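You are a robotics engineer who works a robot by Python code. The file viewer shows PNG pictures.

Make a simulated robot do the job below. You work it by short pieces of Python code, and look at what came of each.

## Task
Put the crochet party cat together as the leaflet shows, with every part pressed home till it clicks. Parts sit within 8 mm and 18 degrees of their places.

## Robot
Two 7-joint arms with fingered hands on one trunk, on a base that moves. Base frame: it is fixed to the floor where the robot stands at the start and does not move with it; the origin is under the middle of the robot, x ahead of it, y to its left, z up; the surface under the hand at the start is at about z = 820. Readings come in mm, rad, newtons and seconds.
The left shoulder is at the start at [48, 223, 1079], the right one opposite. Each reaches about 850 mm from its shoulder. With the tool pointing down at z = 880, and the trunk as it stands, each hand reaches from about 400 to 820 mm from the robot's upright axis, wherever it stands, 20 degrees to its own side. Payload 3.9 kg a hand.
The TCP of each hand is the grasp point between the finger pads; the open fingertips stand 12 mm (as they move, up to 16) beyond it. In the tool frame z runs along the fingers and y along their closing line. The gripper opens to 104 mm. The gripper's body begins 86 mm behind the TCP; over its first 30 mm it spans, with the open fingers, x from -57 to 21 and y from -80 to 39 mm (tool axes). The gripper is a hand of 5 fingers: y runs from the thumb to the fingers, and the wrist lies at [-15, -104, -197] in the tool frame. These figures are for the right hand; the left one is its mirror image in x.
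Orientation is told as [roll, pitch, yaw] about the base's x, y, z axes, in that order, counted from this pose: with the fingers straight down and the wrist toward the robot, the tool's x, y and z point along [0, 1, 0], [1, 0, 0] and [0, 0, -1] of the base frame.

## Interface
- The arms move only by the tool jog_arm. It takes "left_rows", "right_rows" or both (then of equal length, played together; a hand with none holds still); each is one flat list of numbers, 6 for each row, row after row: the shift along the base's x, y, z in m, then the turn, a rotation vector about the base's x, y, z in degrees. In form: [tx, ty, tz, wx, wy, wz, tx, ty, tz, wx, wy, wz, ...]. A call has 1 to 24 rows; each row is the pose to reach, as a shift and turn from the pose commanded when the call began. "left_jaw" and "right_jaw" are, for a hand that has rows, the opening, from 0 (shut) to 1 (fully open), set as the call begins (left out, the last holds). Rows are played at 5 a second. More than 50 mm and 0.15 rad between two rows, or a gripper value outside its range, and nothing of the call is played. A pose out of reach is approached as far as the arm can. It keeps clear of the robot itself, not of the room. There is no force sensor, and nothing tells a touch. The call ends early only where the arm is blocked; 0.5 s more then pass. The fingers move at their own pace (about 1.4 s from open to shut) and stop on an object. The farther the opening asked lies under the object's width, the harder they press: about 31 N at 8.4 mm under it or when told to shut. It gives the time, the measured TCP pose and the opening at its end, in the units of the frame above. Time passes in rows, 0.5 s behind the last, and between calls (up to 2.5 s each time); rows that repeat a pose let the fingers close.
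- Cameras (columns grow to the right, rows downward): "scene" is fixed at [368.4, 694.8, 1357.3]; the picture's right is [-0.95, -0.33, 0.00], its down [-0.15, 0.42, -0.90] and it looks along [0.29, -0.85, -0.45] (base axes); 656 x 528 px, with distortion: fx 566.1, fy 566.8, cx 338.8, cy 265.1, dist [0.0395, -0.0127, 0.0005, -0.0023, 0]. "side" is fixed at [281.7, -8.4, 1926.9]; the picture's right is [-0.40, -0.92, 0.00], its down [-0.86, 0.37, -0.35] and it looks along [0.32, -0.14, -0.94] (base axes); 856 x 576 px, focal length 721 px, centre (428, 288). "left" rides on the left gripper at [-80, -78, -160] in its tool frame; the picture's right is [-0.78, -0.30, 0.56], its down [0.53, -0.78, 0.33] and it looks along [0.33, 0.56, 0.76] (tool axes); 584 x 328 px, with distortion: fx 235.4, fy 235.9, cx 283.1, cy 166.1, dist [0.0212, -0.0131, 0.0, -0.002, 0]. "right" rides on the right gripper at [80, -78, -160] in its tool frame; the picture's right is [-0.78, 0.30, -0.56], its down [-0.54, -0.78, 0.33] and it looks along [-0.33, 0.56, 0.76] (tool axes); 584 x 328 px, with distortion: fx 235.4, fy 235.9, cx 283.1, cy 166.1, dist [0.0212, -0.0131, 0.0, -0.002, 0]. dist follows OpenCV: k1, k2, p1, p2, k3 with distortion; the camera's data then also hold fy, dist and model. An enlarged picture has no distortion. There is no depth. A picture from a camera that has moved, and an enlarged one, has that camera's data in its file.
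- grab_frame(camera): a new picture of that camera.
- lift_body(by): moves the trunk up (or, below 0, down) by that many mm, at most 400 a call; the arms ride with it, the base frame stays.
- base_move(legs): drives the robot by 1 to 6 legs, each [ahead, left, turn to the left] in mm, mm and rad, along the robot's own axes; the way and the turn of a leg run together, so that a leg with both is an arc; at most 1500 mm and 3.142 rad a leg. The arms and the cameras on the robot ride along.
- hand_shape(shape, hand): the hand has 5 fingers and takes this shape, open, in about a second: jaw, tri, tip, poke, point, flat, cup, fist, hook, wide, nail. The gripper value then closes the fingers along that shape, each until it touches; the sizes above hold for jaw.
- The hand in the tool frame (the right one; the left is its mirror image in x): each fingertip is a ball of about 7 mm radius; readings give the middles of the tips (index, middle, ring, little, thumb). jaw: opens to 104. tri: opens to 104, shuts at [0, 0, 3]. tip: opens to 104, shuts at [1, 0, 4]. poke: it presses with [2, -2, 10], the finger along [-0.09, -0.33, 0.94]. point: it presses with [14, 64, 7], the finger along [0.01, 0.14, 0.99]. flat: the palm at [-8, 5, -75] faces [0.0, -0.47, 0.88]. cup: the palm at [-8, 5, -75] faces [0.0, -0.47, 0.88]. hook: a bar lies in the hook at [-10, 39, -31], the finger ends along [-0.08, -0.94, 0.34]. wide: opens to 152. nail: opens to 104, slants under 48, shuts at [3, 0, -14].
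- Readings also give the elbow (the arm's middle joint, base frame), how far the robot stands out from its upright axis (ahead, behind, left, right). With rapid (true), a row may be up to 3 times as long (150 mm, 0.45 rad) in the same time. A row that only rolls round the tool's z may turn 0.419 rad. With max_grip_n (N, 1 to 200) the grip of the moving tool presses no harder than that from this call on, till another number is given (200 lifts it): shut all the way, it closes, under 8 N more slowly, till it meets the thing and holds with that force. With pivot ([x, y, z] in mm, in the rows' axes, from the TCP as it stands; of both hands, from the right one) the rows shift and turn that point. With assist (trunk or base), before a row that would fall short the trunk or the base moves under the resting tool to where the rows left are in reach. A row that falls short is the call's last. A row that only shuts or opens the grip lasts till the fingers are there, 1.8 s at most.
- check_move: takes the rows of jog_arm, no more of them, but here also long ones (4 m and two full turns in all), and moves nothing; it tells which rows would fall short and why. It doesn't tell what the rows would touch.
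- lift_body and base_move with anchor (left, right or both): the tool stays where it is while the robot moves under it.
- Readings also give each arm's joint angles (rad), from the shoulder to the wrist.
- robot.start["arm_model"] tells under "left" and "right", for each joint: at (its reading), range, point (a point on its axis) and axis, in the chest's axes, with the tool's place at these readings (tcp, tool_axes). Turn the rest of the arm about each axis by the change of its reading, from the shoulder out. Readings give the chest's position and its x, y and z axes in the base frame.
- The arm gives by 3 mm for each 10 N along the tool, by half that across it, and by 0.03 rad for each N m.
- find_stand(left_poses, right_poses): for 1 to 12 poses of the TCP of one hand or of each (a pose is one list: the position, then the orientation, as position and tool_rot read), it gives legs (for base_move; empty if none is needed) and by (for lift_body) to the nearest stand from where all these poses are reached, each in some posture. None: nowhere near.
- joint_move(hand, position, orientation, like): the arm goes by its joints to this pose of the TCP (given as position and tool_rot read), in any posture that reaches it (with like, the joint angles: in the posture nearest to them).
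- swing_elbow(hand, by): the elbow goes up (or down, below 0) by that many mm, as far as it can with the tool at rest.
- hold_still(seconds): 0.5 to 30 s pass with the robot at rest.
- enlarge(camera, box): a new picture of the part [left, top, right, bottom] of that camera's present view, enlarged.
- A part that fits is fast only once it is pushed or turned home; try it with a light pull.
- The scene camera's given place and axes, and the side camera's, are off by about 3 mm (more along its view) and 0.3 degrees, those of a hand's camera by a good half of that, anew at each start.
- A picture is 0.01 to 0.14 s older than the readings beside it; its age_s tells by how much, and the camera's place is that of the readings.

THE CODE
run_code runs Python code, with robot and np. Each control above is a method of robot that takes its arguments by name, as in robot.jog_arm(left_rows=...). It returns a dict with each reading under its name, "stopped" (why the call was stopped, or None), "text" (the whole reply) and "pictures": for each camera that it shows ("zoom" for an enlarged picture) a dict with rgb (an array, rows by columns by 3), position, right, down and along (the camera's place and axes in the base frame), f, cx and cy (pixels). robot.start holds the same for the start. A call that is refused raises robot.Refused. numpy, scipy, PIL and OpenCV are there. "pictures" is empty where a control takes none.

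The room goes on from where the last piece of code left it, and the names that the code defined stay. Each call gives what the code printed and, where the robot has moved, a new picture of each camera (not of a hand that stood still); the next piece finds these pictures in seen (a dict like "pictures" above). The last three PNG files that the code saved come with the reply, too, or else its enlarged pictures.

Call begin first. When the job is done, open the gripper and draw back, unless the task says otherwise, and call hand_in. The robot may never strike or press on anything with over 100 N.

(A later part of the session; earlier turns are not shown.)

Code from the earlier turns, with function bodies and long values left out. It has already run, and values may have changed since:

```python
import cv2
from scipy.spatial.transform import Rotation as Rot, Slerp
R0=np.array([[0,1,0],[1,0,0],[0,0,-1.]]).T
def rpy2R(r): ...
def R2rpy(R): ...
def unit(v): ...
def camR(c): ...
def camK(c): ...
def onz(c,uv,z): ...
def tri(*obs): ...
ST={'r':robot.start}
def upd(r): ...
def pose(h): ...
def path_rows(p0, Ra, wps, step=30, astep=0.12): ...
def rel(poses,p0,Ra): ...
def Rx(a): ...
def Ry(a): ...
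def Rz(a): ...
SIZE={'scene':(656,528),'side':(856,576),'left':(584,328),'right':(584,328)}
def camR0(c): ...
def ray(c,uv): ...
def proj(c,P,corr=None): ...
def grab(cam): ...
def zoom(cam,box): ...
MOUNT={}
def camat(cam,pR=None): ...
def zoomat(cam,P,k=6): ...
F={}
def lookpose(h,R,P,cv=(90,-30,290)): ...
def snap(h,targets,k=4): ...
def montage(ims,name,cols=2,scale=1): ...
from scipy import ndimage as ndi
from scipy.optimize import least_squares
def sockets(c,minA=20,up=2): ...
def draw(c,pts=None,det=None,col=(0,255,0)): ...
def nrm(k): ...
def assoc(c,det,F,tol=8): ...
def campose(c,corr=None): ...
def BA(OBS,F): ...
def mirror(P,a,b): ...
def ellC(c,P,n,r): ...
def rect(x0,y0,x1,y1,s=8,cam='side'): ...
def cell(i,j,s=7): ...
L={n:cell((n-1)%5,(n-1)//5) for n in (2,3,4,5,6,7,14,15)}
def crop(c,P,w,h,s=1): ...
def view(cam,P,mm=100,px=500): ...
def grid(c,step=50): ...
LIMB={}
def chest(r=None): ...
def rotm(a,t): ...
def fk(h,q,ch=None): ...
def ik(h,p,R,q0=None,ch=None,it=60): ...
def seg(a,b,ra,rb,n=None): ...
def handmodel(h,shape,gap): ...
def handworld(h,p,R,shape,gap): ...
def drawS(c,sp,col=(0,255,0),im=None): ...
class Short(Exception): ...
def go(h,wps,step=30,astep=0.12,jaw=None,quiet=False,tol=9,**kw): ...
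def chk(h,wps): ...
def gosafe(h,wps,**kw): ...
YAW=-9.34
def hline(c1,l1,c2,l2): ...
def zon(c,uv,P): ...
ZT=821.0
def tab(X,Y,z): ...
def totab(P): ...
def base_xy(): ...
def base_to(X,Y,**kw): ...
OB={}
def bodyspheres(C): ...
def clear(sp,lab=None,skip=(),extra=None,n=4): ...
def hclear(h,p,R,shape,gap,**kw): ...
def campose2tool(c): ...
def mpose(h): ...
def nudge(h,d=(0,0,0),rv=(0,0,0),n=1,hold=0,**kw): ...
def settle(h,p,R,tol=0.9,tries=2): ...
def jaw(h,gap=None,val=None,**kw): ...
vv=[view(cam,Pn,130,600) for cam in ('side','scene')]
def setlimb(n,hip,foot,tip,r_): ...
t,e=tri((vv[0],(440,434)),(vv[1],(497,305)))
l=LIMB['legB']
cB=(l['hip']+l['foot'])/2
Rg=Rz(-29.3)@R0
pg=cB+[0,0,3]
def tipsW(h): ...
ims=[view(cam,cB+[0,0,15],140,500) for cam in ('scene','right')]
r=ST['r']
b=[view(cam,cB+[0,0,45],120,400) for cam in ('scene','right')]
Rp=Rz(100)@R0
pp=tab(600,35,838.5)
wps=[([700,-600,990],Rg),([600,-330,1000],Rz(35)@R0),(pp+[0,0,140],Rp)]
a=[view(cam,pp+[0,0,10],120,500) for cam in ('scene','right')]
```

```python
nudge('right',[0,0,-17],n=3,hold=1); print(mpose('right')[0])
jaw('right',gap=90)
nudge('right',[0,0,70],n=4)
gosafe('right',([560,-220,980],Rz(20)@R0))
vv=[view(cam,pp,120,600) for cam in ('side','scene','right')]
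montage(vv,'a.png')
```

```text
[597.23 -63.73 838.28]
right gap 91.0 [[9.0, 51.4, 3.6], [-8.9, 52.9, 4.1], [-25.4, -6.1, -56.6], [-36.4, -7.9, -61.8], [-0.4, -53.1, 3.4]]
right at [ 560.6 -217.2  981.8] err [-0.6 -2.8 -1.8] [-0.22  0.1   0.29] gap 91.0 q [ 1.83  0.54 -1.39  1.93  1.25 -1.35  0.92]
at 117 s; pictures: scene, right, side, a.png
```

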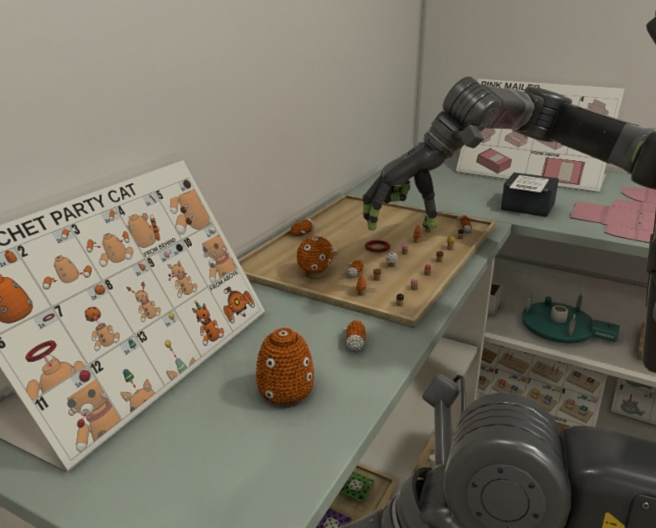

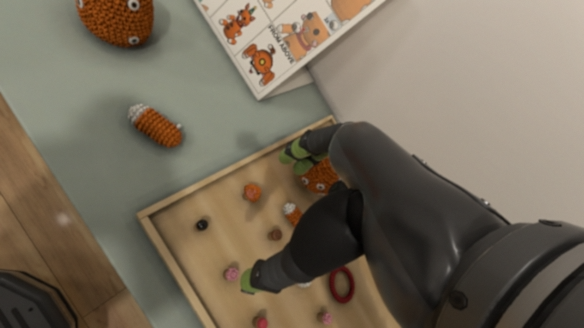

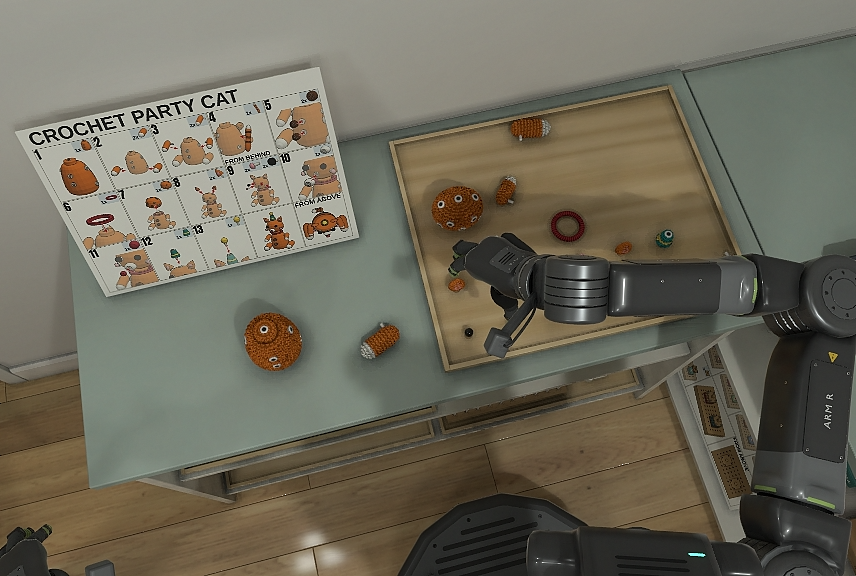

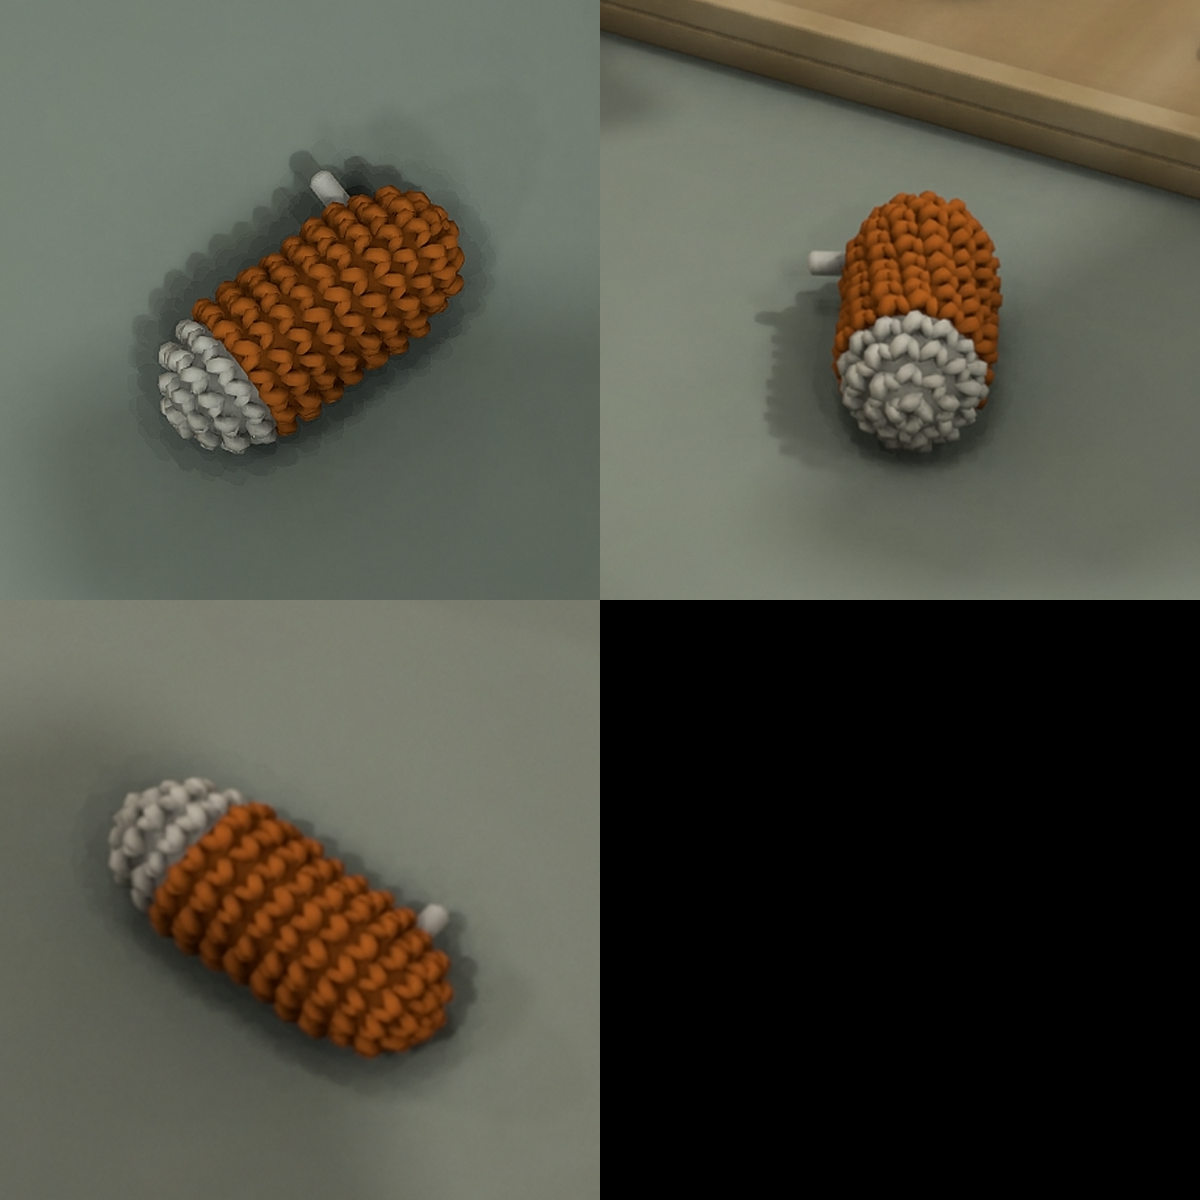

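```python
def omask(c):
    im=cv2.GaussianBlur(c['rgb'],(0,0),1).astype(np.float32); R_,G_,B_=im[...,0],im[...,1],im[...,2]
    return (R_>1.65*G_)&(R_>2.6*B_)&(R_>38)
def revolve(prof,n=36,sy=1.0):
    t=np.linspace(0,2*np.pi,n,endpoint=False)
    return np.vstack([np.c_[np.full(n,s),r*np.cos(t)*sy,r*np.sin(t)] for s,r in prof])
# limb frame: origin on the axis at the peg, x toward the paw, y along the peg
PROF={'leg':[(-16.5,1),(-15,5.5),(-11,10),(-5,13),(3,15.3),(11,16.2),(25,16.4),(36,16.4),(39.5,15.5)],
      'arm':[(-12,1),(-11,4.5),(-8,8),(-3,10.5),(3,12.2),(10,12.9),(20,13),(28,13),(32,12.3)],
      'tail':[(-11,1),(-10,4),(-7,7.5),(-2,9.8),(5,11),(20,11.5),(40,11.5),(55,11.5),(66,11)]}
TIPD={'leg':23.5,'arm':20.0,'tail':19.5}
DIRS=np.array([[np.cos(t),np.sin(t)] for t in np.linspace(0,2*np.pi,72,endpoint=False)])
def mmpp(c,P): o,R=campose(c); return ((P-o)@R)[2]/c['f']
def support_obs(c,pts,maskfn,grow):
    uv=proj(c,pts); m=np.zeros(c['rgb'].shape[:2],np.uint8)
    cv2.fillConvexPoly(m,cv2.convexHull(np.round(uv).astype(np.int32)),1)
    k=int(grow/mmpp(c,pts.mean(0))); m=cv2.dilate(m,cv2.getStructuringElement(cv2.MORPH_ELLIPSE,(2*k+1,2*k+1)))
    mk=cv2.morphologyEx((maskfn(c)&(m>0)).astype(np.uint8),cv2.MORPH_OPEN,np.ones((3,3),np.uint8))
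    ys,xs=np.nonzero(mk)
    if len(xs)<50: return None
    return (np.c_[xs,ys]@DIRS.T).max(0)
def pegmodel(c,tip,d,L,r=2.5):
    o,R=campose(c); v=unit(tip-o); e1=unit(np.cross(d,v)); e2=np.cross(d,e1)
    if e2@v<0: e2=-e2
    P=[];N=[]
    sinv=np.linalg.norm(np.cross(d,v))
    def nimg(p,n): a=proj(c,[p,p+n*0.2]); return unit(a[1]-a[0])
    ax=nimg(tip,d); nn=np.array([-ax[1],ax[0]]); 
    if nn@nimg(tip,e1)<0: nn=-nn
    if sinv>0.25:
        for s in np.linspace(1.5,L,8):
            for sg in (-1,1): P.append(tip-d*s+sg*r*e1); N.append(sg*nn)
    t=np.linspace(0,2*np.pi,48,endpoint=False); ring=np.outer(np.cos(t),e1)+np.outer(np.sin(t),e2)
    cloud=np.vstack([tip+ring*(r-0.9),tip-d*0.9+ring*r]); uv=proj(c,cloud)
    for a in np.linspace(-70,70,9):
        n=ax*np.cos(np.radians(a))+nn*np.sin(np.radians(a)); P.append(cloud[(uv@n).argmax()]); N.append(n)
    return np.array(P),np.array(N)
def edge_search(c,uv,N,w):
    im=c.get('_f')
    if im is None:
        f=cv2.GaussianBlur(c['rgb'].astype(np.float32),(0,0),1.0); im=c['_f']=f[...,2]
    t=np.arange(-w,w+0.01,0.25); pts=uv[:,None,:]+N[:,None,:]*t[None,:,None]
    val=ndi.map_coordinates(im,[pts[...,1],pts[...,0]],order=1,mode='nearest')
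    g=np.abs(np.gradient(val,axis=1))*4*np.exp(-(t/w)**2*0.7)
    i=g.argmax(1); return t[i],g.max(1)
def fitlimb(kind,p,R,views,pegviews=None,tipobs=(),grow=5,L=6,show=True,free=False,w0=1.6):
    prof=np.array(PROF[kind],float); p=np.array(p,float); pegviews=views if pegviews is None else pegviews
    for it in range(4):
        pts0=revolve(prof); W=pts0@R.T+p
        so=[(c,support_obs(c,W,omask,grow if it==0 else 3)) for c in views]; so=[(c,s) for c,s in so if s is not None]
        pe=[]
        if it>0 or not tipobs:
          for c in pegviews:
            tip=p+R[:,1]*TIPD[kind]; P,N=pegmodel(c,tip,R[:,1],L); uv=proj(c,P); m=mmpp(c,tip)
            off,g=edge_search(c,uv,N,(w0 if it<2 else 0.8)/m)
            pe.append((c,(P-p)@R,N,(uv*N).sum(1)+off,np.clip(g*1/m/15,0,1),m))
        def res(x):
            Q=Rot.from_rotvec(x[3:6]).as_matrix()@R; q=p+x[:3]; r=[]
            pr=prof.copy()
            if free: pr[:,1]+=x[6:6+len(pr)]; pr[0,0]+=x[-2]; pr[1,0]+=x[-2]; pr[-1,0]+=x[-1]; r+=list(x[6:]*1.0)
            W=(revolve(pr) if free else pts0)@Q.T+q
            for c,s in so:
                e=((proj(c,W)@DIRS.T).max(0)-s)*mmpp(c,q); r+=list(e*1.5)
            for c,Pl,N,s,w,m in pe: r+=list(((proj(c,Pl@Q.T+q)*N).sum(1)-s)*m*w*4)
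            if it==0:
                for c,uv in tipobs: r+=list((proj(c,q+Q[:,1]*TIPD[kind])-uv)*mmpp(c,q)*1.5)*6
            r+=list(x[3:6]*2)
            return np.array(r)
        s=least_squares(res,np.zeros(6+(len(prof)+2 if free else 0)),loss='soft_l1' if it==0 else 'cauchy',f_scale=1.0,x_scale=np.r_[1,1,1,.03,.03,.03,np.ones(len(prof)+2 if free else 0)])
        p=p+s.x[:3]; R=Rot.from_rotvec(s.x[3:6]).as_matrix()@R
        if free and it==3:
            prof[:,1]+=s.x[6:6+len(prof)]; prof[:2,0]+=s.x[-2]; prof[-1,0]+=s.x[-1]; print('profile',prof.round(1).tolist()); PROF[kind]=prof.tolist()
    if show: montage([drawlimb(c,kind,p,R) for c in views+[c for c in pegviews if not any(c is v for v in views)]],'fit.png',2 if len(views)<3 else 3)
    return p,R
def drawpeg(im,c,tip,d,L=7,col=(255,0,255)):
    P,N=pegmodel(c,tip,d,L)
    for u in proj(c,P): cv2.circle(im,tuple(int(round(x)) for x in u),1,col,-1)
    return im
def drawlimb(c,kind,p,R):
    im=np.ascontiguousarray(c['rgb']).copy(); uv=proj(c,revolve(PROF[kind])@R.T+p)
    cv2.polylines(im,[cv2.convexHull(np.round(uv).astype(np.int32))],True,(0,255,0),1)
    return drawpeg(im,c,p+R[:,1]*TIPD[kind],R[:,1])
def frame(x,y): x=unit(x); y=unit(y-(np.array(y)@x)*x); return np.c_[x,y,np.cross(x,y)]
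def azel(v): return np.round(np.degrees([np.arctan2(v[1],v[0]),np.arcsin(v[2]/np.linalg.norm(v))]),1)
t,e=tri((vv[0],(320,176)),(vv[1],(210,263)),(vv[2],(436,312))); print(t,e)
Rl=frame(Rz(98)[:,0],Rz(8)[:,0]); pl=t-Rl[:,1]*23.5
pl,Rl=fitlimb('leg',pl,Rl,vv,free=True,tipobs=[(vv[0],(320,176)),(vv[1],(210,263))])
print(pl,azel(Rl[:,0]),azel(Rl[:,1]))
```

```text
[621.23 -76.36 834.16] [0.31, 0.07, 0.33]
profile [[-15.6, 0.8], [-14.1, 5.6], [-11.0, 10.6], [-5.0, 13.9], [3.0, 15.9], [11.0, 16.4], [25.0, 16.3], [36.0, 15.7], [37.2, 15.0]]
[599.09 -82.41 834.84] [105.1   3.8] [15.2 -1.9]
at 117 s; pictures: fit.png
```

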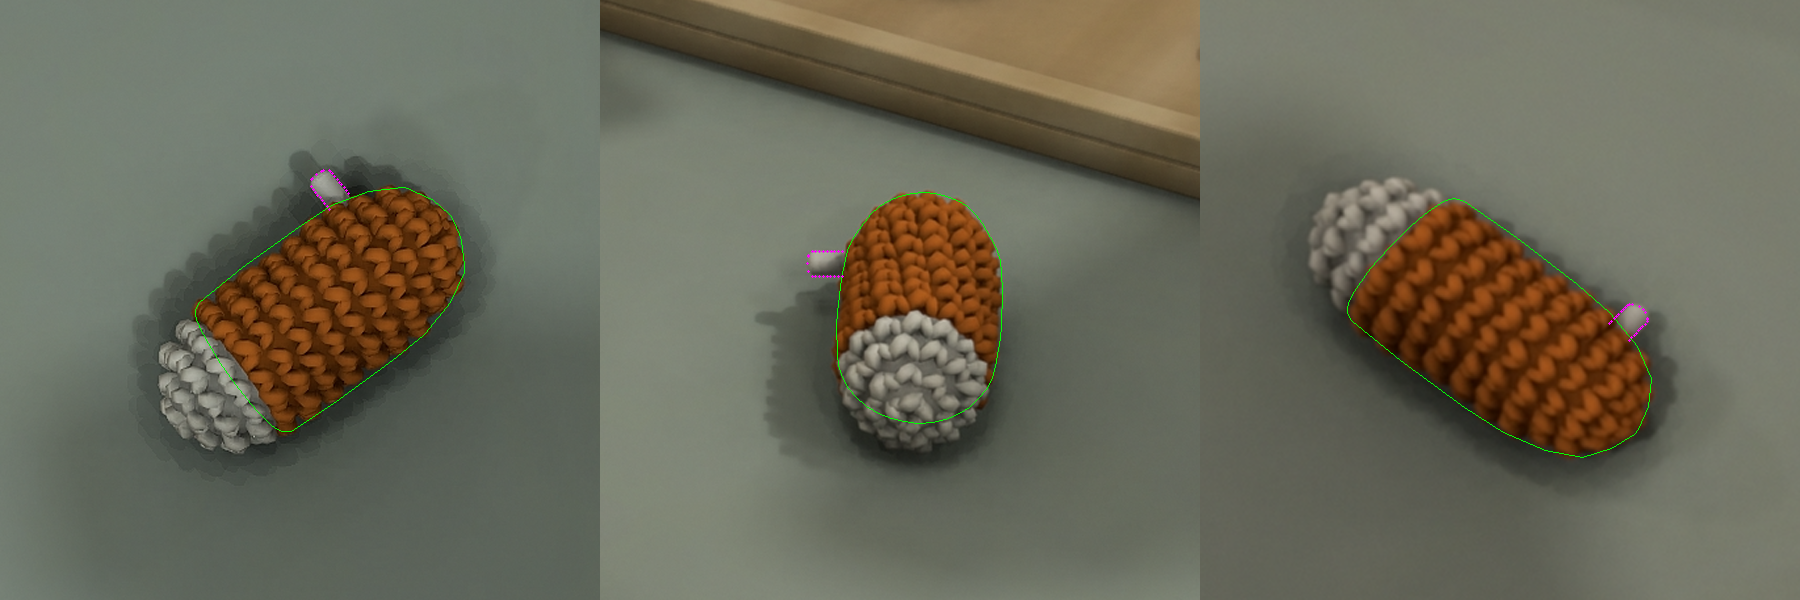

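```python
PROF['leg']=[(-15.6,1),(-14.1,5.6),(-11,10.4),(-5,13.7),(3,15.7),(11,16.3),(25,16.4),(36,16.3),(38.5,15.6)]
def fitlimb(kind,p,R,views,pegviews=None,tipobs=(),grow=5,L=6,show=True,free=False,w0=1.6,wrot=2):
    prof=np.array(PROF[kind],float); p=np.array(p,float); pegviews=views if pegviews is None else pegviews
    for it in range(5):
        pts0=revolve(prof); W=pts0@R.T+p
        so=[]
        for c in views:
            s=support_obs(c,W,omask,grow if it==0 else 3)
            if s is None: continue
            a=proj(c,[p,p+R[:,0]]); ax=unit(a[1]-a[0]); w=(DIRS@ax<0.25)*1.0
            if it>=2:
                e=((proj(c,W)@DIRS.T).max(0)-s)*mmpp(c,p); w*=(e<1.2)
            so.append((c,s,w))
        pe=[]
        if it>0 or not tipobs:
          for c in pegviews:
            tip=p+R[:,1]*TIPD[kind]; P,N=pegmodel(c,tip,R[:,1],L); uv=proj(c,P); m=mmpp(c,tip)
            off,g=edge_search(c,uv,N,(w0 if it<2 else 0.8)/m)
            pe.append((c,(P-p)@R,N,(uv*N).sum(1)+off,np.clip(g*1/m/15,0,1),m))
        def res(x):
            Q=Rot.from_rotvec(x[3:6]).as_matrix()@R; q=p+x[:3]; r=[]
            pr=prof.copy()
            if free: pr[:,1]+=x[6:6+len(pr)]; pr[:2,0]+=x[-1]; r+=list(x[6:]*1.5)
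            W=(revolve(pr) if free else pts0)@Q.T+q
            for c,s,w in so:
                e=((proj(c,W)@DIRS.T).max(0)-s)*mmpp(c,q); r+=list(e*1.5*w)
            for c,Pl,N,s,w,m in pe: r+=list(((proj(c,Pl@Q.T+q)*N).sum(1)-s)*m*w*4)
            if it==0:
                for c,uv in tipobs: r+=list((proj(c,q+Q[:,1]*TIPD[kind])-uv)*mmpp(c,q)*1.5)*8
            r+=list(x[3:6]*wrot)+list(x[:3]*0.05)
            return np.array(r)
        nf=len(prof)+1 if free else 0
        s=least_squares(res,np.zeros(6+nf),loss='soft_l1' if it==0 else 'cauchy',f_scale=1.0,x_scale=np.r_[1,1,1,.03,.03,.03,np.ones(nf)])
        p=p+s.x[:3]; R=Rot.from_rotvec(s.x[3:6]).as_matrix()@R
        if free and it==4:
            prof[:,1]+=s.x[6:6+len(prof)]; prof[:2,0]+=s.x[-1]; print('profile',prof.round(1).tolist()); PROF[kind]=prof.tolist()
    if show: montage([drawlimb(c,kind,p,R) for c in views+[c for c in pegviews if not any(c is v for v in views)]],'fit.png',2 if len(views)<3 else 3)
    print('limb',p,'axis',azel(R[:,0]),'peg',azel(R[:,1]),'tip',p+R[:,1]*TIPD[kind])
    return p,R
pl,Rl=fitlimb('leg',pl,Rl,vv,show=False)
pl,Rl=fitlimb('leg',pl,Rl,vv,show=False,free=True)
def limbOB(kind,p,R):
    a,b,r_={'leg':(0,38,15.5),'arm':(0,31,12.5),'tail':(0,66,11)}[kind]
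    return np.array(seg(p+R[:,0]*a,p+R[:,0]*b,r_-1,r_)+seg(p+R[:,1]*12,p+R[:,1]*(TIPD[kind]-2),2.5,2.5))
OB['legB']=limbOB('leg',pl,Rl)
az=azel(Rl[:,0])[0]
Rg=Rz(az+180)@Rx(25)@R0; cen=pl+unit(Rl[:,0]*[1,1,0])*19; cen[2]=834.5
pg=cen-Rg[:,2]*3.5+[0,0,0.7]
print(pg,hclear('right',pg,Rg,'tri',88))
gosafe('right',[([570,-120,960],Rz(-30)@R0),(pg-Rg[:,2]*30+[0,0,50],Rg)],jaw=88/104)
go('right',(pg+[0,0,28],Rg)); settle('right',pg+[0,0,28],Rg,tol=1.2)
ims=[view(cam,cen+[0,0,10],140,500) for cam in ('scene','right')]
montage([drawS(c,np.c_[tipsW('right'),[7]*5][[0,1,4]],im=drawlimb(c,'leg',pl,Rl)) for c in ims],'a.png')
```

```text
limb [599.08 -82.44 834.99] axis [105.1   4.5] peg [15.3 -2.3] tip [621.73 -76.23 834.05]
profile [[-15.8, 0.9], [-14.3, 5.8], [-11.0, 10.7], [-5.0, 14.0], [3.0, 16.1], [11.0, 16.3], [25.0, 16.3], [36.0, 15.8], [38.5, 15.2]]
limb [599.03 -82.18 834.83] axis [104.6   1.3] peg [14.6 -1.9] tip [621.76 -76.26 834.07]
[592.82 -64.16 838.37] [(3.2, 'table', 'mtip'), (9.0, 'legB', 'ttip'), (34.4, 'rim', 'mtip'), (37.1, 'tray', 'mtip')]
right at [579.3 -67.5 914.9] err [1.25 0.14 0.66] [-0.2  -0.37 -0.34] gap 89.4 q [ 1.83 -0.27 -1.64  1.4   1.11 -1.97  2.85]
right at [593.8 -62.9 866.7] err [-0.98 -1.26 -0.33] [0.38 0.37 0.  ] gap 89.4 q [ 1.69 -0.3  -1.69  1.32  0.98 -1.93  2.84]
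settle right [593.62 -64.38 865.19] [-0.8   0.21  1.18] [-0.03 -0.14 -0.37]
at 123 s; pictures: scene, right, side, a.png
```

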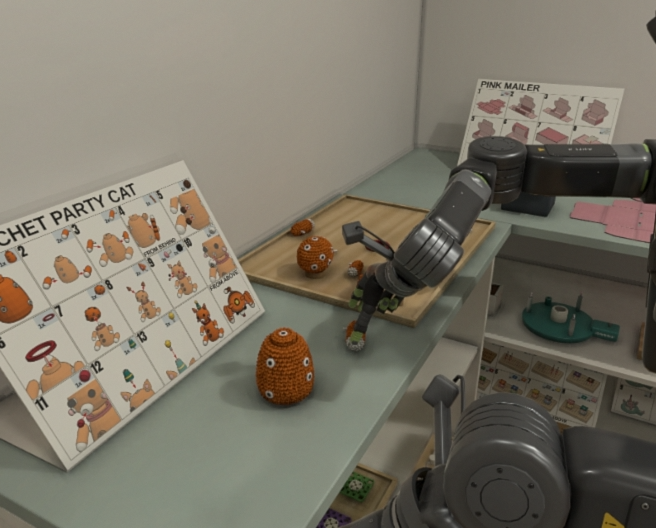

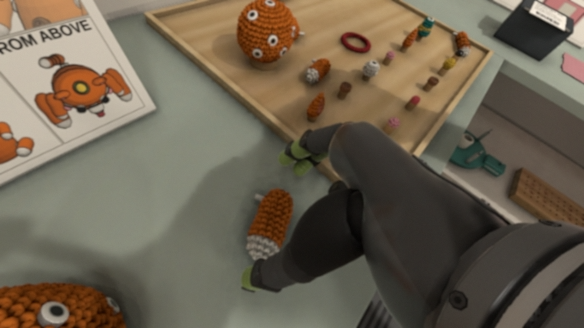

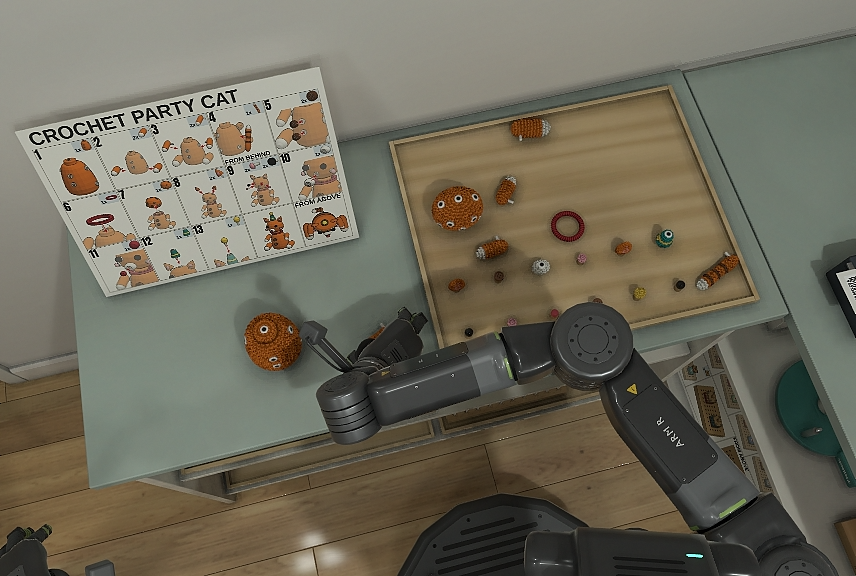

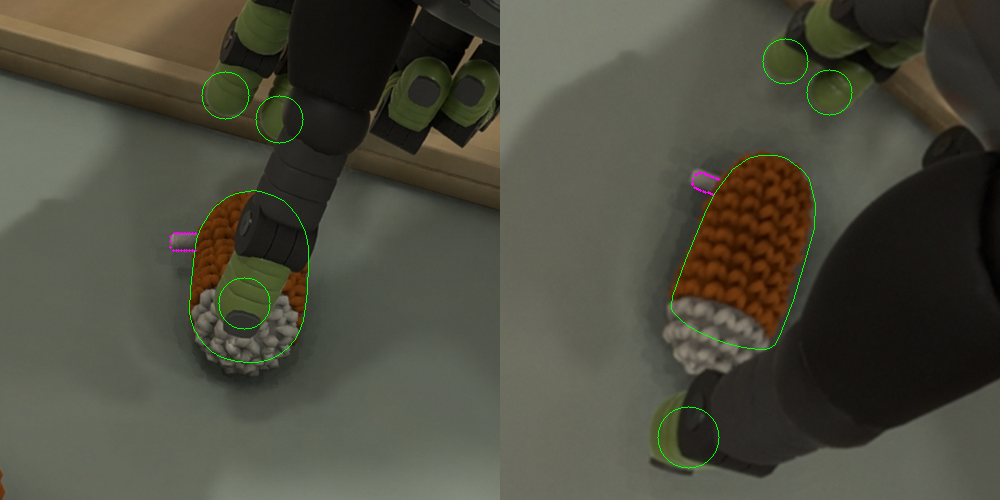

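```python
nudge('right',[-0.6,0.2,-27],n=4,hold=1); print(mpose('right')[0],pg)
jaw('right',val=0.45,max_grip_n=8)
nudge('right',[0,0,15],n=3); print(ST['r']['right_fingertips'])
jaw('right',val=0.42,max_grip_n=28)
nudge('right',[0,0,30],n=3); print(ST['r']['right_fingertips'])
p,R=pose('right')
ims=[view(cam,p,110,500) for cam in ('scene','right')]
montage(ims,'a.png')
```

```text
[592.07 -64.65 839.3 ] [592.82 -64.16 838.37]
right gap 64.9 [[8.9, 37.4, 3.8], [-9.3, 37.2, 3.6], [-24.9, -7.4, -60.8], [-36.7, -8.7, -67.4], [0.1, -41.0, 2.8]]
[[8.9, 37.4, 3.8], [-9.3, 37.2, 3.6], [-24.6, -5.3, -65.1], [-36.7, -5.8, -70.8], [0.1, -41.0, 2.8]]
right gap 56.0 [[10.2, 36.3, 3.2], [-9.8, 36.1, 3.7], [-25.2, -4.0, -64.8], [-36.8, -6.3, -70.2], [0.6, -38.9, 3.6]]
[[8.4, 36.1, 4.3], [-9.8, 36.1, 3.7], [-25.2, -4.0, -64.8], [-37.3, -5.9, -70.7], [0.6, -38.9, 3.6]]
at 129 s; pictures: scene, right, side, a.png
```

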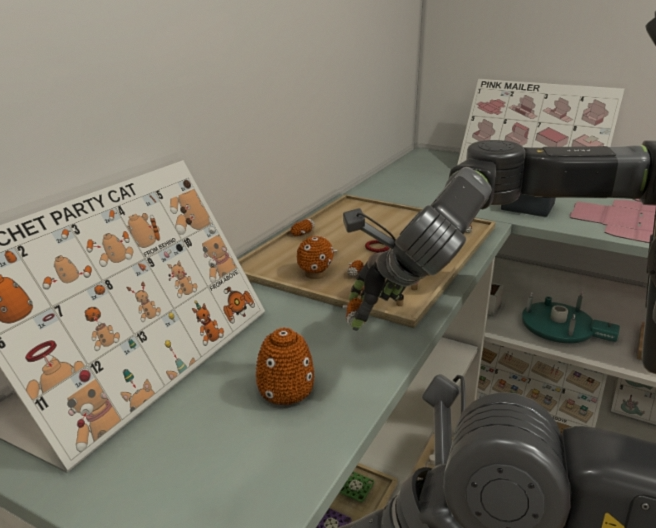

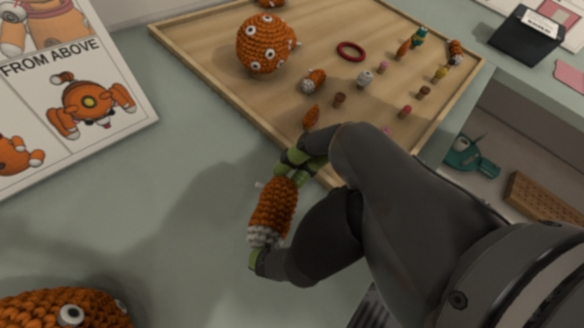

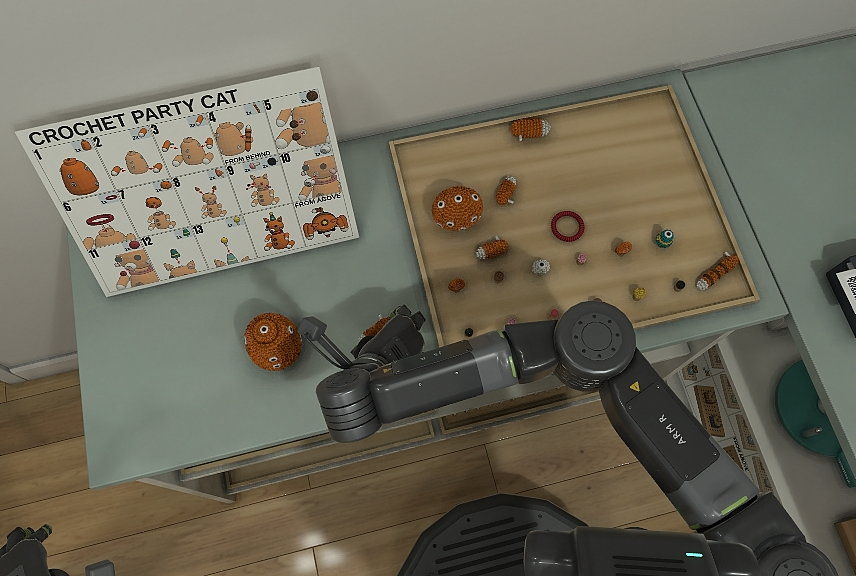

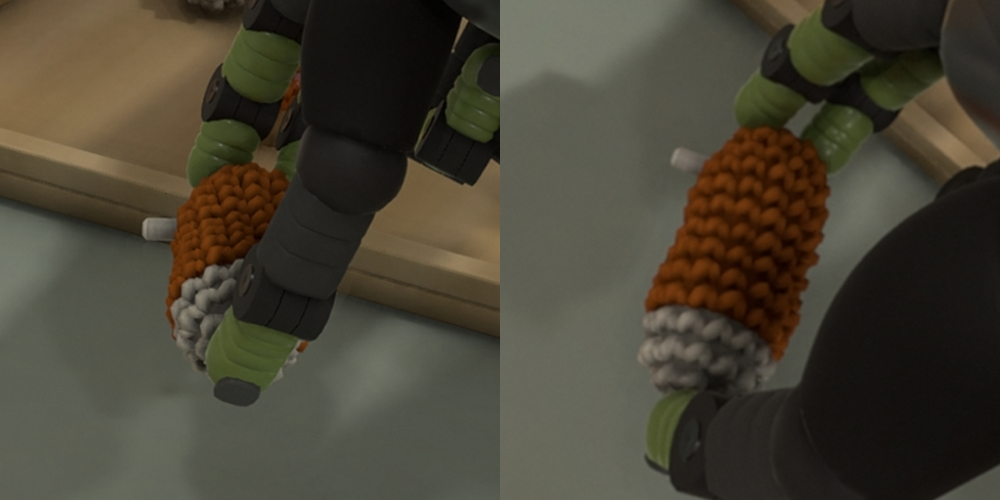

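```python
HOLD={}
HOLD['right']=(Rg.T@(pl-np.array([592.07,-64.65,839.3])),Rg.T@Rl)
# body model in its own frame: x forward, y cat's left, z up, origin on the table
Cb=np.array([*F['neck'][:2],ZT]); RB=Rz(YAW+180)
BM={k:RB.T@(F[k]-Cb) for k in ['neck','btnU','btnL','armN','armY','legN','legY']}; print(BM)
def sph(az,el): return Rz(az)@Ry(-el)@np.array([1.,0,0])
BN={'neck':sph(0,90),'btnU':sph(0,12),'btnL':sph(0,6.3),'armN':sph(90,20),'armY':sph(-90,20),'legN':sph(90,-1),'legY':sph(-90,-1)}
def limbtarget(k,kind,down,back,Cb,RB):
    # pose of limb frame with the peg tip 'back' mm outside the socket mouth
    n=RB@BN[k]; s=Cb+RB@BM[k]; fw=RB[:,0]; upt=np.cross(n,fw); upt*=np.sign(upt[2])
    x=fw*np.cos(np.radians(down))-upt*np.sin(np.radians(down))
    return s+n*(back+TIPD[kind]),frame(x,-n)
def toolfor(h,p,R):
    t,Q=HOLD[h]; Rt=R@Q.T; return p-Rt@t,Rt
pt,Rt=toolfor('right',*limbtarget('legN','leg',8,45,Cb,RB))
del OB['legB']
print(pt,R2rpy(Rt),hclear('right',pt,Rt,'tri',58))
p9,R9=toolfor('right',*limbtarget('legN','leg',8,-10,Cb,RB)); print(hclear('right',p9,R9,'tri',58))
gosafe('right',(pt+[0,-20,45],Rt),step=20,astep=0.08)
base_to(100,40,anchor='right')
gosafe('right',(pt+[0,0,10],Rt),step=15)
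def inhand(h): p,R=mpose(h); t,Q=HOLD[h]; return p+R@t,R@Q
pl,Rl=inhand('right')
vv=[view(cam,pl+Rl[:,0]*10,100,500) for cam in ('side','scene','right')]
montage([drawlimb(c,'leg',pl,Rl) for c in vv],'a.png',3)
```

```text
{'neck': array([  0.  ,   0.  , 100.23]), 'btnU': array([37.56,  0.04, 64.06]), 'btnL': array([41.72,  0.04, 40.09]), 'armN': array([-0.  , 35.31, 71.95]), 'armY': array([ -0.01, -35.24,  71.98]), 'legN': array([ 0.15, 42.57, 22.91]), 'legY': array([  0.15, -42.56,  22.95])}
[617.04 -20.08 843.99] [ 0.49 -0.16 -0.17] [(7.1, 'table', 'ttip'), (57.5, 'body', 'itip'), (77.3, 'rim', 'curl'), (81.6, 'tray', 'curl')]
[(3.9, 'body', 'itip'), (8.0, 'table', 'ttip'), (122.7, 'rim', 'palm'), (127.6, 'tray', 'palm')]
right at [615.4 -38.9 889.9] err [ 1.64 -1.18 -0.91] [-0.07  0.09  0.12] gap 53.1 q [ 1.68  0.12 -1.66  1.74  0.62 -1.18  2.  ]
base (array([101.87,  40.57]), -0.159)
right at [618.9 -19.7 853.1] err [-1.86 -0.38  0.89] [-0.18  0.17 -0.02] gap 53.2 q [ 1.6   0.51 -1.71  2.    0.51 -1.05  1.95]
at 137 s; pictures: scene, right, left, side, a.png
```

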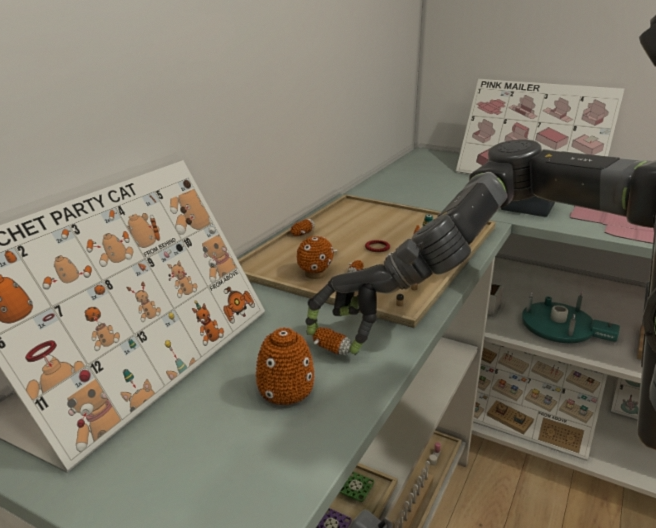

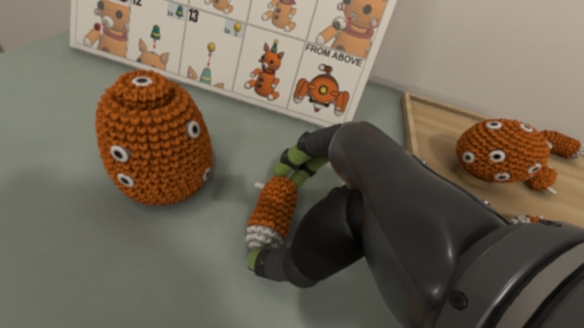

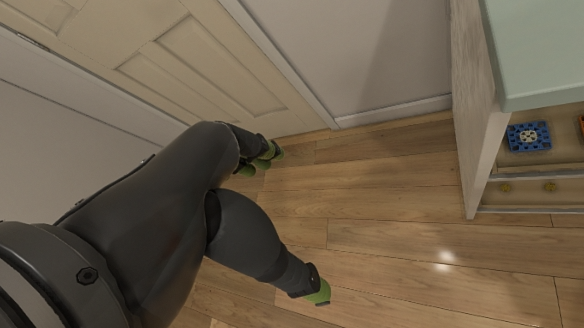

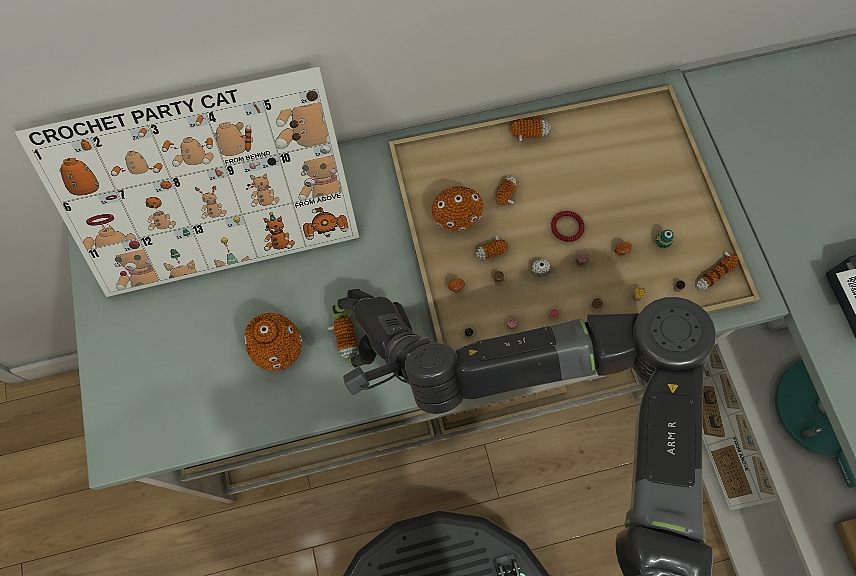

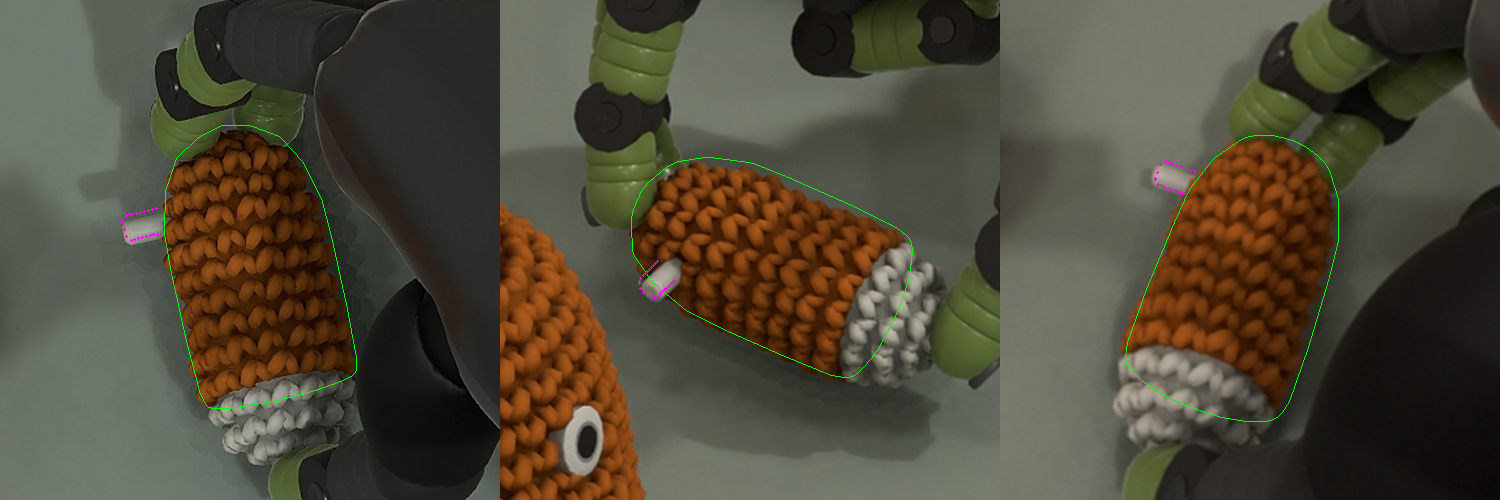

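```python
CAT=dict(C=Cb.copy(),R=RB.copy())
def catpts(): return {k:CAT['C']+CAT['R']@v for k,v in BM.items()}
def solve_cat(cams=('side','scene','right'),centre=(0,0,60),mm=130,tol=5,planar=False,verbose=True,keys=None,update=True):
    ADJ={}; Vs=[]
    for cam in cams:
        P=CAT['C']+CAT['R']@np.array(centre,float); cc=camat(cam); o,Rc=campose(cc)
        if ((P-o)@Rc)[2]<40: continue
        z=((P-o)@Rc)[2]; k=np.clip(SIZE[cam][1]/(mm*cc['f']/z),1.3,6)
        c=zoomat(cam,P,k); c['det']=sockets(c); Vs.append(c)
    C,R=CAT['C'].copy(),CAT['R'].copy(); hs=[c['name'] for c in Vs if c['name'] in MOUNT]
    for rnd in range(2):
        obs=[]
        for c in Vs:
            o,Rc=campose(c)
            for k,v in BM.items():
                if keys and k not in keys: continue
                P=C+R@v
                if (R@BN[k])@unit(o-P)<0.2 or not c['det']: continue
                uv=proj(c,P); m=mmpp(c,P); d=min(c['det'],key=lambda d:np.linalg.norm(d[0]-uv))
                if np.linalg.norm(d[0]-uv)*m<(tol if rnd==0 else 0.8) and 2.3<d[1]*m<4.6: obs.append((c,k,d[0],m))
        def setx(x):
            for c in Vs:
                if c['name'] in hs: i=6+6*hs.index(c['name']); c['adj']=x[i:i+6]*np.array([1,1,1,1e-3,1e-3,1e-3])
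            return CAT['C']+x[:3],Rot.from_rotvec(x[3:6]*1e-3).as_matrix()@CAT['R']
        def res(x):
            C,R=setx(x); r=[]
            for c,k,uv,m in obs: r+=list((proj(c,C+R@BM[k])-uv)*m/0.08)
            return np.array(r)
        def full(x):
            r=res(x); r=np.sign(r)*np.sqrt(2*4*(np.sqrt(1+r*r/4)-1)); C,R=setx(x)
            pr=[x[0]/8,x[1]/8,(C[2]-ZT)/(0.1 if planar else 3),R[0,2]/(3e-4 if planar else 0.03),R[1,2]/(3e-4 if planar else 0.03),x[5]/150]
            return np.r_[r,pr,(x[6:].reshape(-1,6)/np.array([.7,.7,.7,1.5,1.5,1.5])).ravel()]
        s=least_squares(full,np.zeros(6+6*len(hs))); C,R=setx(s.x)
    r=res(s.x)*0.08
    sd=np.sqrt(np.diag(np.linalg.inv(s.jac.T@s.jac)))
    if verbose: print('cat',C,'yaw',azel(R[:,0])[0],'tilt',np.degrees(R[:2,2]),'moved',s.x[:3],'sd',sd[:3],'obs',{n:[k for c,k,_,_ in obs if c['name']==n] for n in cams},'rms',np.sqrt((r**2).mean()).round(2) if len(r) else None)
    if update: CAT.update(C=C,R=R)
    for c in Vs:
        if c['name'] in hs: ADJ[c['name']]=(np.array(c['position']),c['adj'])
    ST['adj']=ADJ; ST['cv']=Vs
    return C,R
def viewA(cam,P,mm=100,px=500):
    c=view(cam,P,mm,px); a=ST.get('adj',{}).get(cam)
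    if a is not None and np.allclose(a[0],c['position']): c['adj']=a[1]
    return c
def truetool(h):
    c=grab(h); a=ST.get('adj',{}).get(h); p,R=campose2tool(c)
    if a is not None and np.allclose(a[0],c['position']):
        Q=Rot.from_rotvec(a[1][3:]).as_matrix(); o=np.array(c['position']); return o+a[1][:3]+Q@(p-o),Q@R
    return mpose(h)
solve_cat(planar=True)
vv=[viewA(cam,pl+Rl[:,0]*10,100,500) for cam in ('side','scene','right')]
pl,Rl=fitlimb('leg',pl,Rl,vv)
p,R=truetool('right'); print(p,mpose('right')[0]); HOLD['right']=(R.T@(pl-p),R.T@Rl); print(HOLD['right'])
```

```text
cat [654.58  88.8  820.99] yaw 170.7 tilt [-0.  0.] moved [ 0.04 -0.02 -0.01] sd [0.04 0.05 0.05] obs {'side': ['neck', 'btnU', 'btnL', 'armN'], 'scene': ['neck', 'btnU', 'btnL', 'armY', 'legY'], 'right': ['neck', 'btnU', 'btnL', 'armN']} rms 0.04
limb [637.61 -20.2  850.23] axis [170.   -6.8] peg [80.5  3.9] tip [641.49   2.92 851.82]
[618.57 -20.66 852.79] [619.15 -20.02 853.03]
(array([ 0.59, 18.03,  6.62]), array([[ 0.03,  0.91, -0.41],
       [-1.  ,  0.01, -0.04],
       [-0.04,  0.41,  0.91]]))
at 137 s; pictures: fit.png
```

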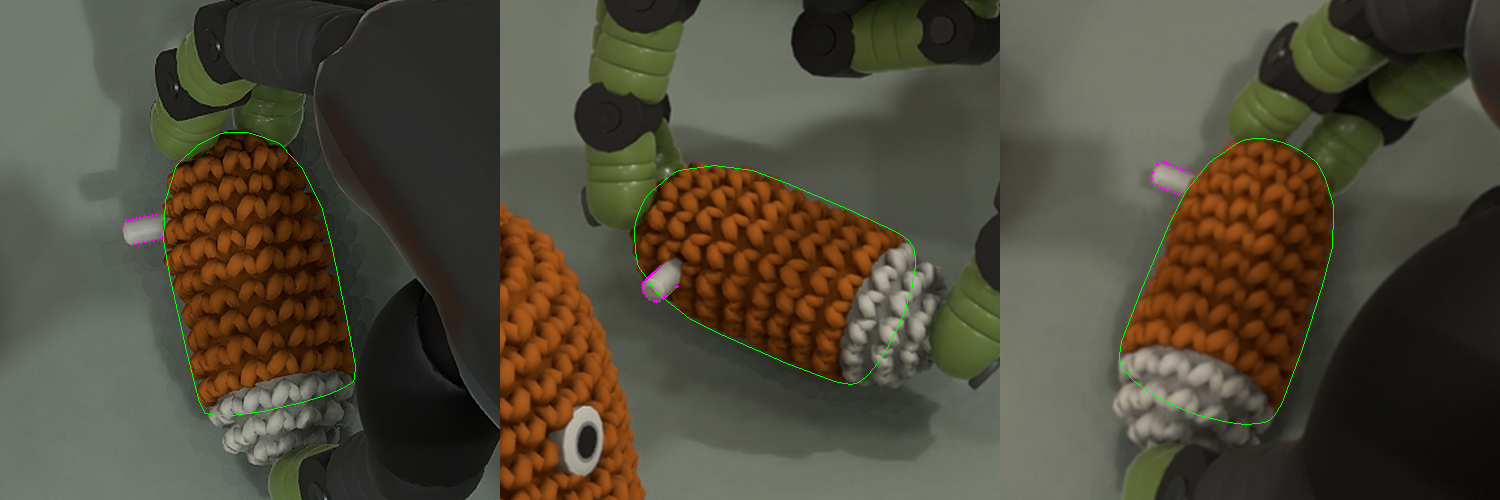

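```python
FULL={'leg':[(-15,0),(-11,9),(-5,12.3),(3,14),(11,14.5),(36,14.5),(45,11.5),(50,7),(53,0)],'arm':[(-11.5,0),(-8,7),(-3,9.5),(3,11),(28,11.5),(36,9),(40,5),(42.5,0)],'tail':[(-10,0),(-7,6),(-2,8.5),(5,9.5),(62,9.5),(72,7),(77,0)]}
def lproj(x,P):
    az,el,s,u0,v0,iD=x[:6]; f=sph(az,el); r=np.array([-np.sin(np.radians(az)),np.cos(np.radians(az)),0]); u=np.cross(f,r)
    Q=np.atleast_2d(P)-[0,0,60]; k=s/(1-(Q@f)*iD*1e-3); return np.c_[u0+k*(Q@r),v0-k*(Q@u)]
def lbody(k,kind,down,back): return limbtarget(k,kind,down,back,np.zeros(3),np.eye(3))
def sil(im,roi):
    a=cv2.GaussianBlur(im,(0,0),1).astype(int); m=((a[...,0]-a[...,2]>45)|(a.sum(2)<230))
    mm=np.zeros(m.shape,bool); mm[roi[1]:roi[3],roi[0]:roi[2]]=1; ys,xs=np.nonzero(m&mm); return (np.c_[xs,ys]@DIRS.T).max(0)
im=L[3]
pts={'neck':(315,187),'btnU':(266,317),'btnL':(261,386),'armN':(404,279)}
# centres of the paw caps' outline and hip outline, picked from the drawing
def limbpts(k,kind,down,back):
    p,R=lbody(k,kind,down,back); return revolve(FULL[kind])@R.T+p
ext={('legY','leg'):dict(l=80,b=462,t=340),('legN','leg'):dict(l=374,b=509,t=387,r=501),('armY','arm'):dict(l=37,b=277,t=162,r=141),('armN','arm'):dict(l=467,b=346,t=226,r=544)}
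def res(x):
    r=[]
    for k,uv in pts.items(): r+=list((lproj(x,BM[k])[0]-uv)*2)
    for (k,kind),e in ext.items():
        uv=lproj(x,limbpts(k,kind,x[6] if kind=='leg' else x[7],x[8] if kind=='leg' else x[9]))
        m=dict(l=uv[:,0].min()-1.5,r=uv[:,0].max()+1.5,t=uv[:,1].min()-1.5,b=uv[:,1].max()+1.5); r+=[m[a]-e[a] for a in e]
    return np.array(r)
s=least_squares(res,[27,20,2.8,315,300,1,10,30,-9,20]); print(s.x,np.abs(s.fun).max(),np.sqrt(np.diag(np.linalg.inv(s.jac.T@s.jac))))
x3=s.x; o=im.copy()
for (k,kind) in ext:
    uv=lproj(x3,limbpts(k,kind,x3[6] if kind=='leg' else x3[7],x3[8] if kind=='leg' else x3[9])); cv2.polylines(o,[cv2.convexHull(np.round(uv).astype(np.int32))],True,(0,255,0),1)
montage([o,grid(L[4])],'a.png')
```

```text
[ 26.53  18.06   2.86 314.3  298.31   0.09   8.71  28.38  -8.5   26.27] 4.065819634150557 [0.23 0.23 0.01 0.33 0.32 0.06 0.49 0.8  0.29 0.33]
at 137 s; pictures: a.png
```

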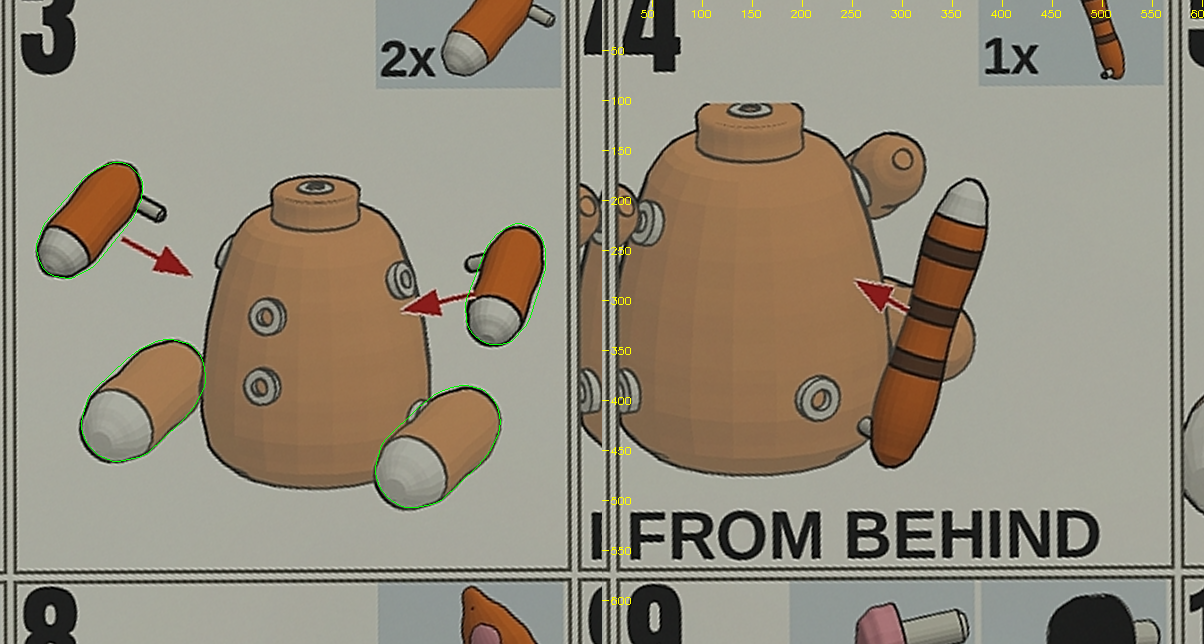

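```python
DOWN={'leg':8.7,'arm':28.4}
def sockframe(k):
    n=CAT['R']@BN[k]; s=CAT['C']+CAT['R']@BM[k]
    up=np.array([0,0,1.]) if abs(n[2])<0.95 else CAT['R'][:,0]
    e2=unit(up-(up@n)*n); return s,np.c_[n,np.cross(e2,n),e2]
def report(k,tip,d):
    s,Q=sockframe(k); e=Q.T@(tip-s); a=np.degrees(Q.T@d)
    print(f'{k}: out {e[0]:.2f} side {e[1]:.2f} up {e[2]:.2f} | axis side {a[1]:.1f} up {a[2]:.1f}'); return e
def moveto(h,pt,Rt,cur=None,step=4,hold=1,**kw):
    p,R=cur or truetool(h); d=pt-p; rv=np.degrees(Rot.from_matrix(Rt@R.T).as_rotvec())
    n=int(np.clip(np.ceil(max(np.linalg.norm(d)/step,np.linalg.norm(rv)/2.5)),1,22))
    return nudge(h,d,rv,n=n,hold=hold,**kw)
def limbnow(h,kind,k,fit=None,cams=None,**kw):
    solve_cat(cams or ('side','scene',h),**kw); p,R=truetool(h); t,Q=HOLD[h]; pl,Rl=p+R@t,R@Q
    report(k,pl+Rl[:,1]*TIPD[kind],Rl[:,1])
    if fit:
        vv=[viewA(cam,pl+Rl[:,0]*10,100,500) for cam in fit]; pl,Rl=fitlimb(kind,pl,Rl,vv,w0=1.0,wrot=10)
        HOLD[h]=(R.T@(pl-p),R.T@Rl); report(k,pl+Rl[:,1]*TIPD[kind],Rl[:,1])
    return pl,Rl
moveto('right',*toolfor('right',*limbtarget('legN','leg',8.7,20,CAT['C'],CAT['R'])))
limbnow('right','leg','legN',planar=True)
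moveto('right',*toolfor('right',*limbtarget('legN','leg',8.7,5,CAT['C'],CAT['R'])))
pl,Rl=limbnow('right','leg','legN',planar=True)
def showsock(k,cams,tip=None,d=None,mm=50,px=450,name='a.png'):
    s,Q=sockframe(k); ims=[]
    for cam in cams:
        c=viewA(cam,s+Q[:,0]*4,mm,px); im=np.ascontiguousarray(c['rgb']).copy()
        t=np.linspace(0,2*np.pi,24,endpoint=False)
        for u in proj(c,s+3.1*(np.outer(np.cos(t),Q[:,1])+np.outer(np.sin(t),Q[:,2]))): cv2.circle(im,tuple(int(round(x)) for x in u),1,(0,255,255),-1)
        if tip is not None: drawpeg(im,c,tip,d)
        ims.append(im)
    montage(ims,name,3); return ims
showsock('legN',('side','right'),pl+Rl[:,1]*23.5,Rl[:,1]);
```

```text
cat [654.58  88.81 820.99] yaw 170.7 tilt [-0.  0.] moved [-0.  0. -0.] sd [0.04 0.05 0.05] obs {'side': ['neck', 'btnU', 'btnL', 'armN'], 'scene': ['neck', 'btnU', 'btnL', 'armY', 'legY'], 'right': ['neck', 'btnU', 'btnL', 'armN']} rms 0.04
legN: out 20.41 side -0.26 up 0.39 | axis side 0.0 up -0.0
cat [654.57  88.79 820.98] yaw 170.7 tilt [-0.  0.] moved [-0.01 -0.02 -0.  ] sd [0.04 0.05 0.05] obs {'side': ['neck', 'btnU', 'btnL', 'armN'], 'scene': ['neck', 'btnU', 'btnL', 'armY', 'legY'], 'right': ['neck', 'btnU', 'btnL', 'armN']} rms 0.03
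legN: out 5.77 side 1.16 up -0.34 | axis side -0.0 up 0.0
at 140 s; pictures: scene, right, side, a.png
```

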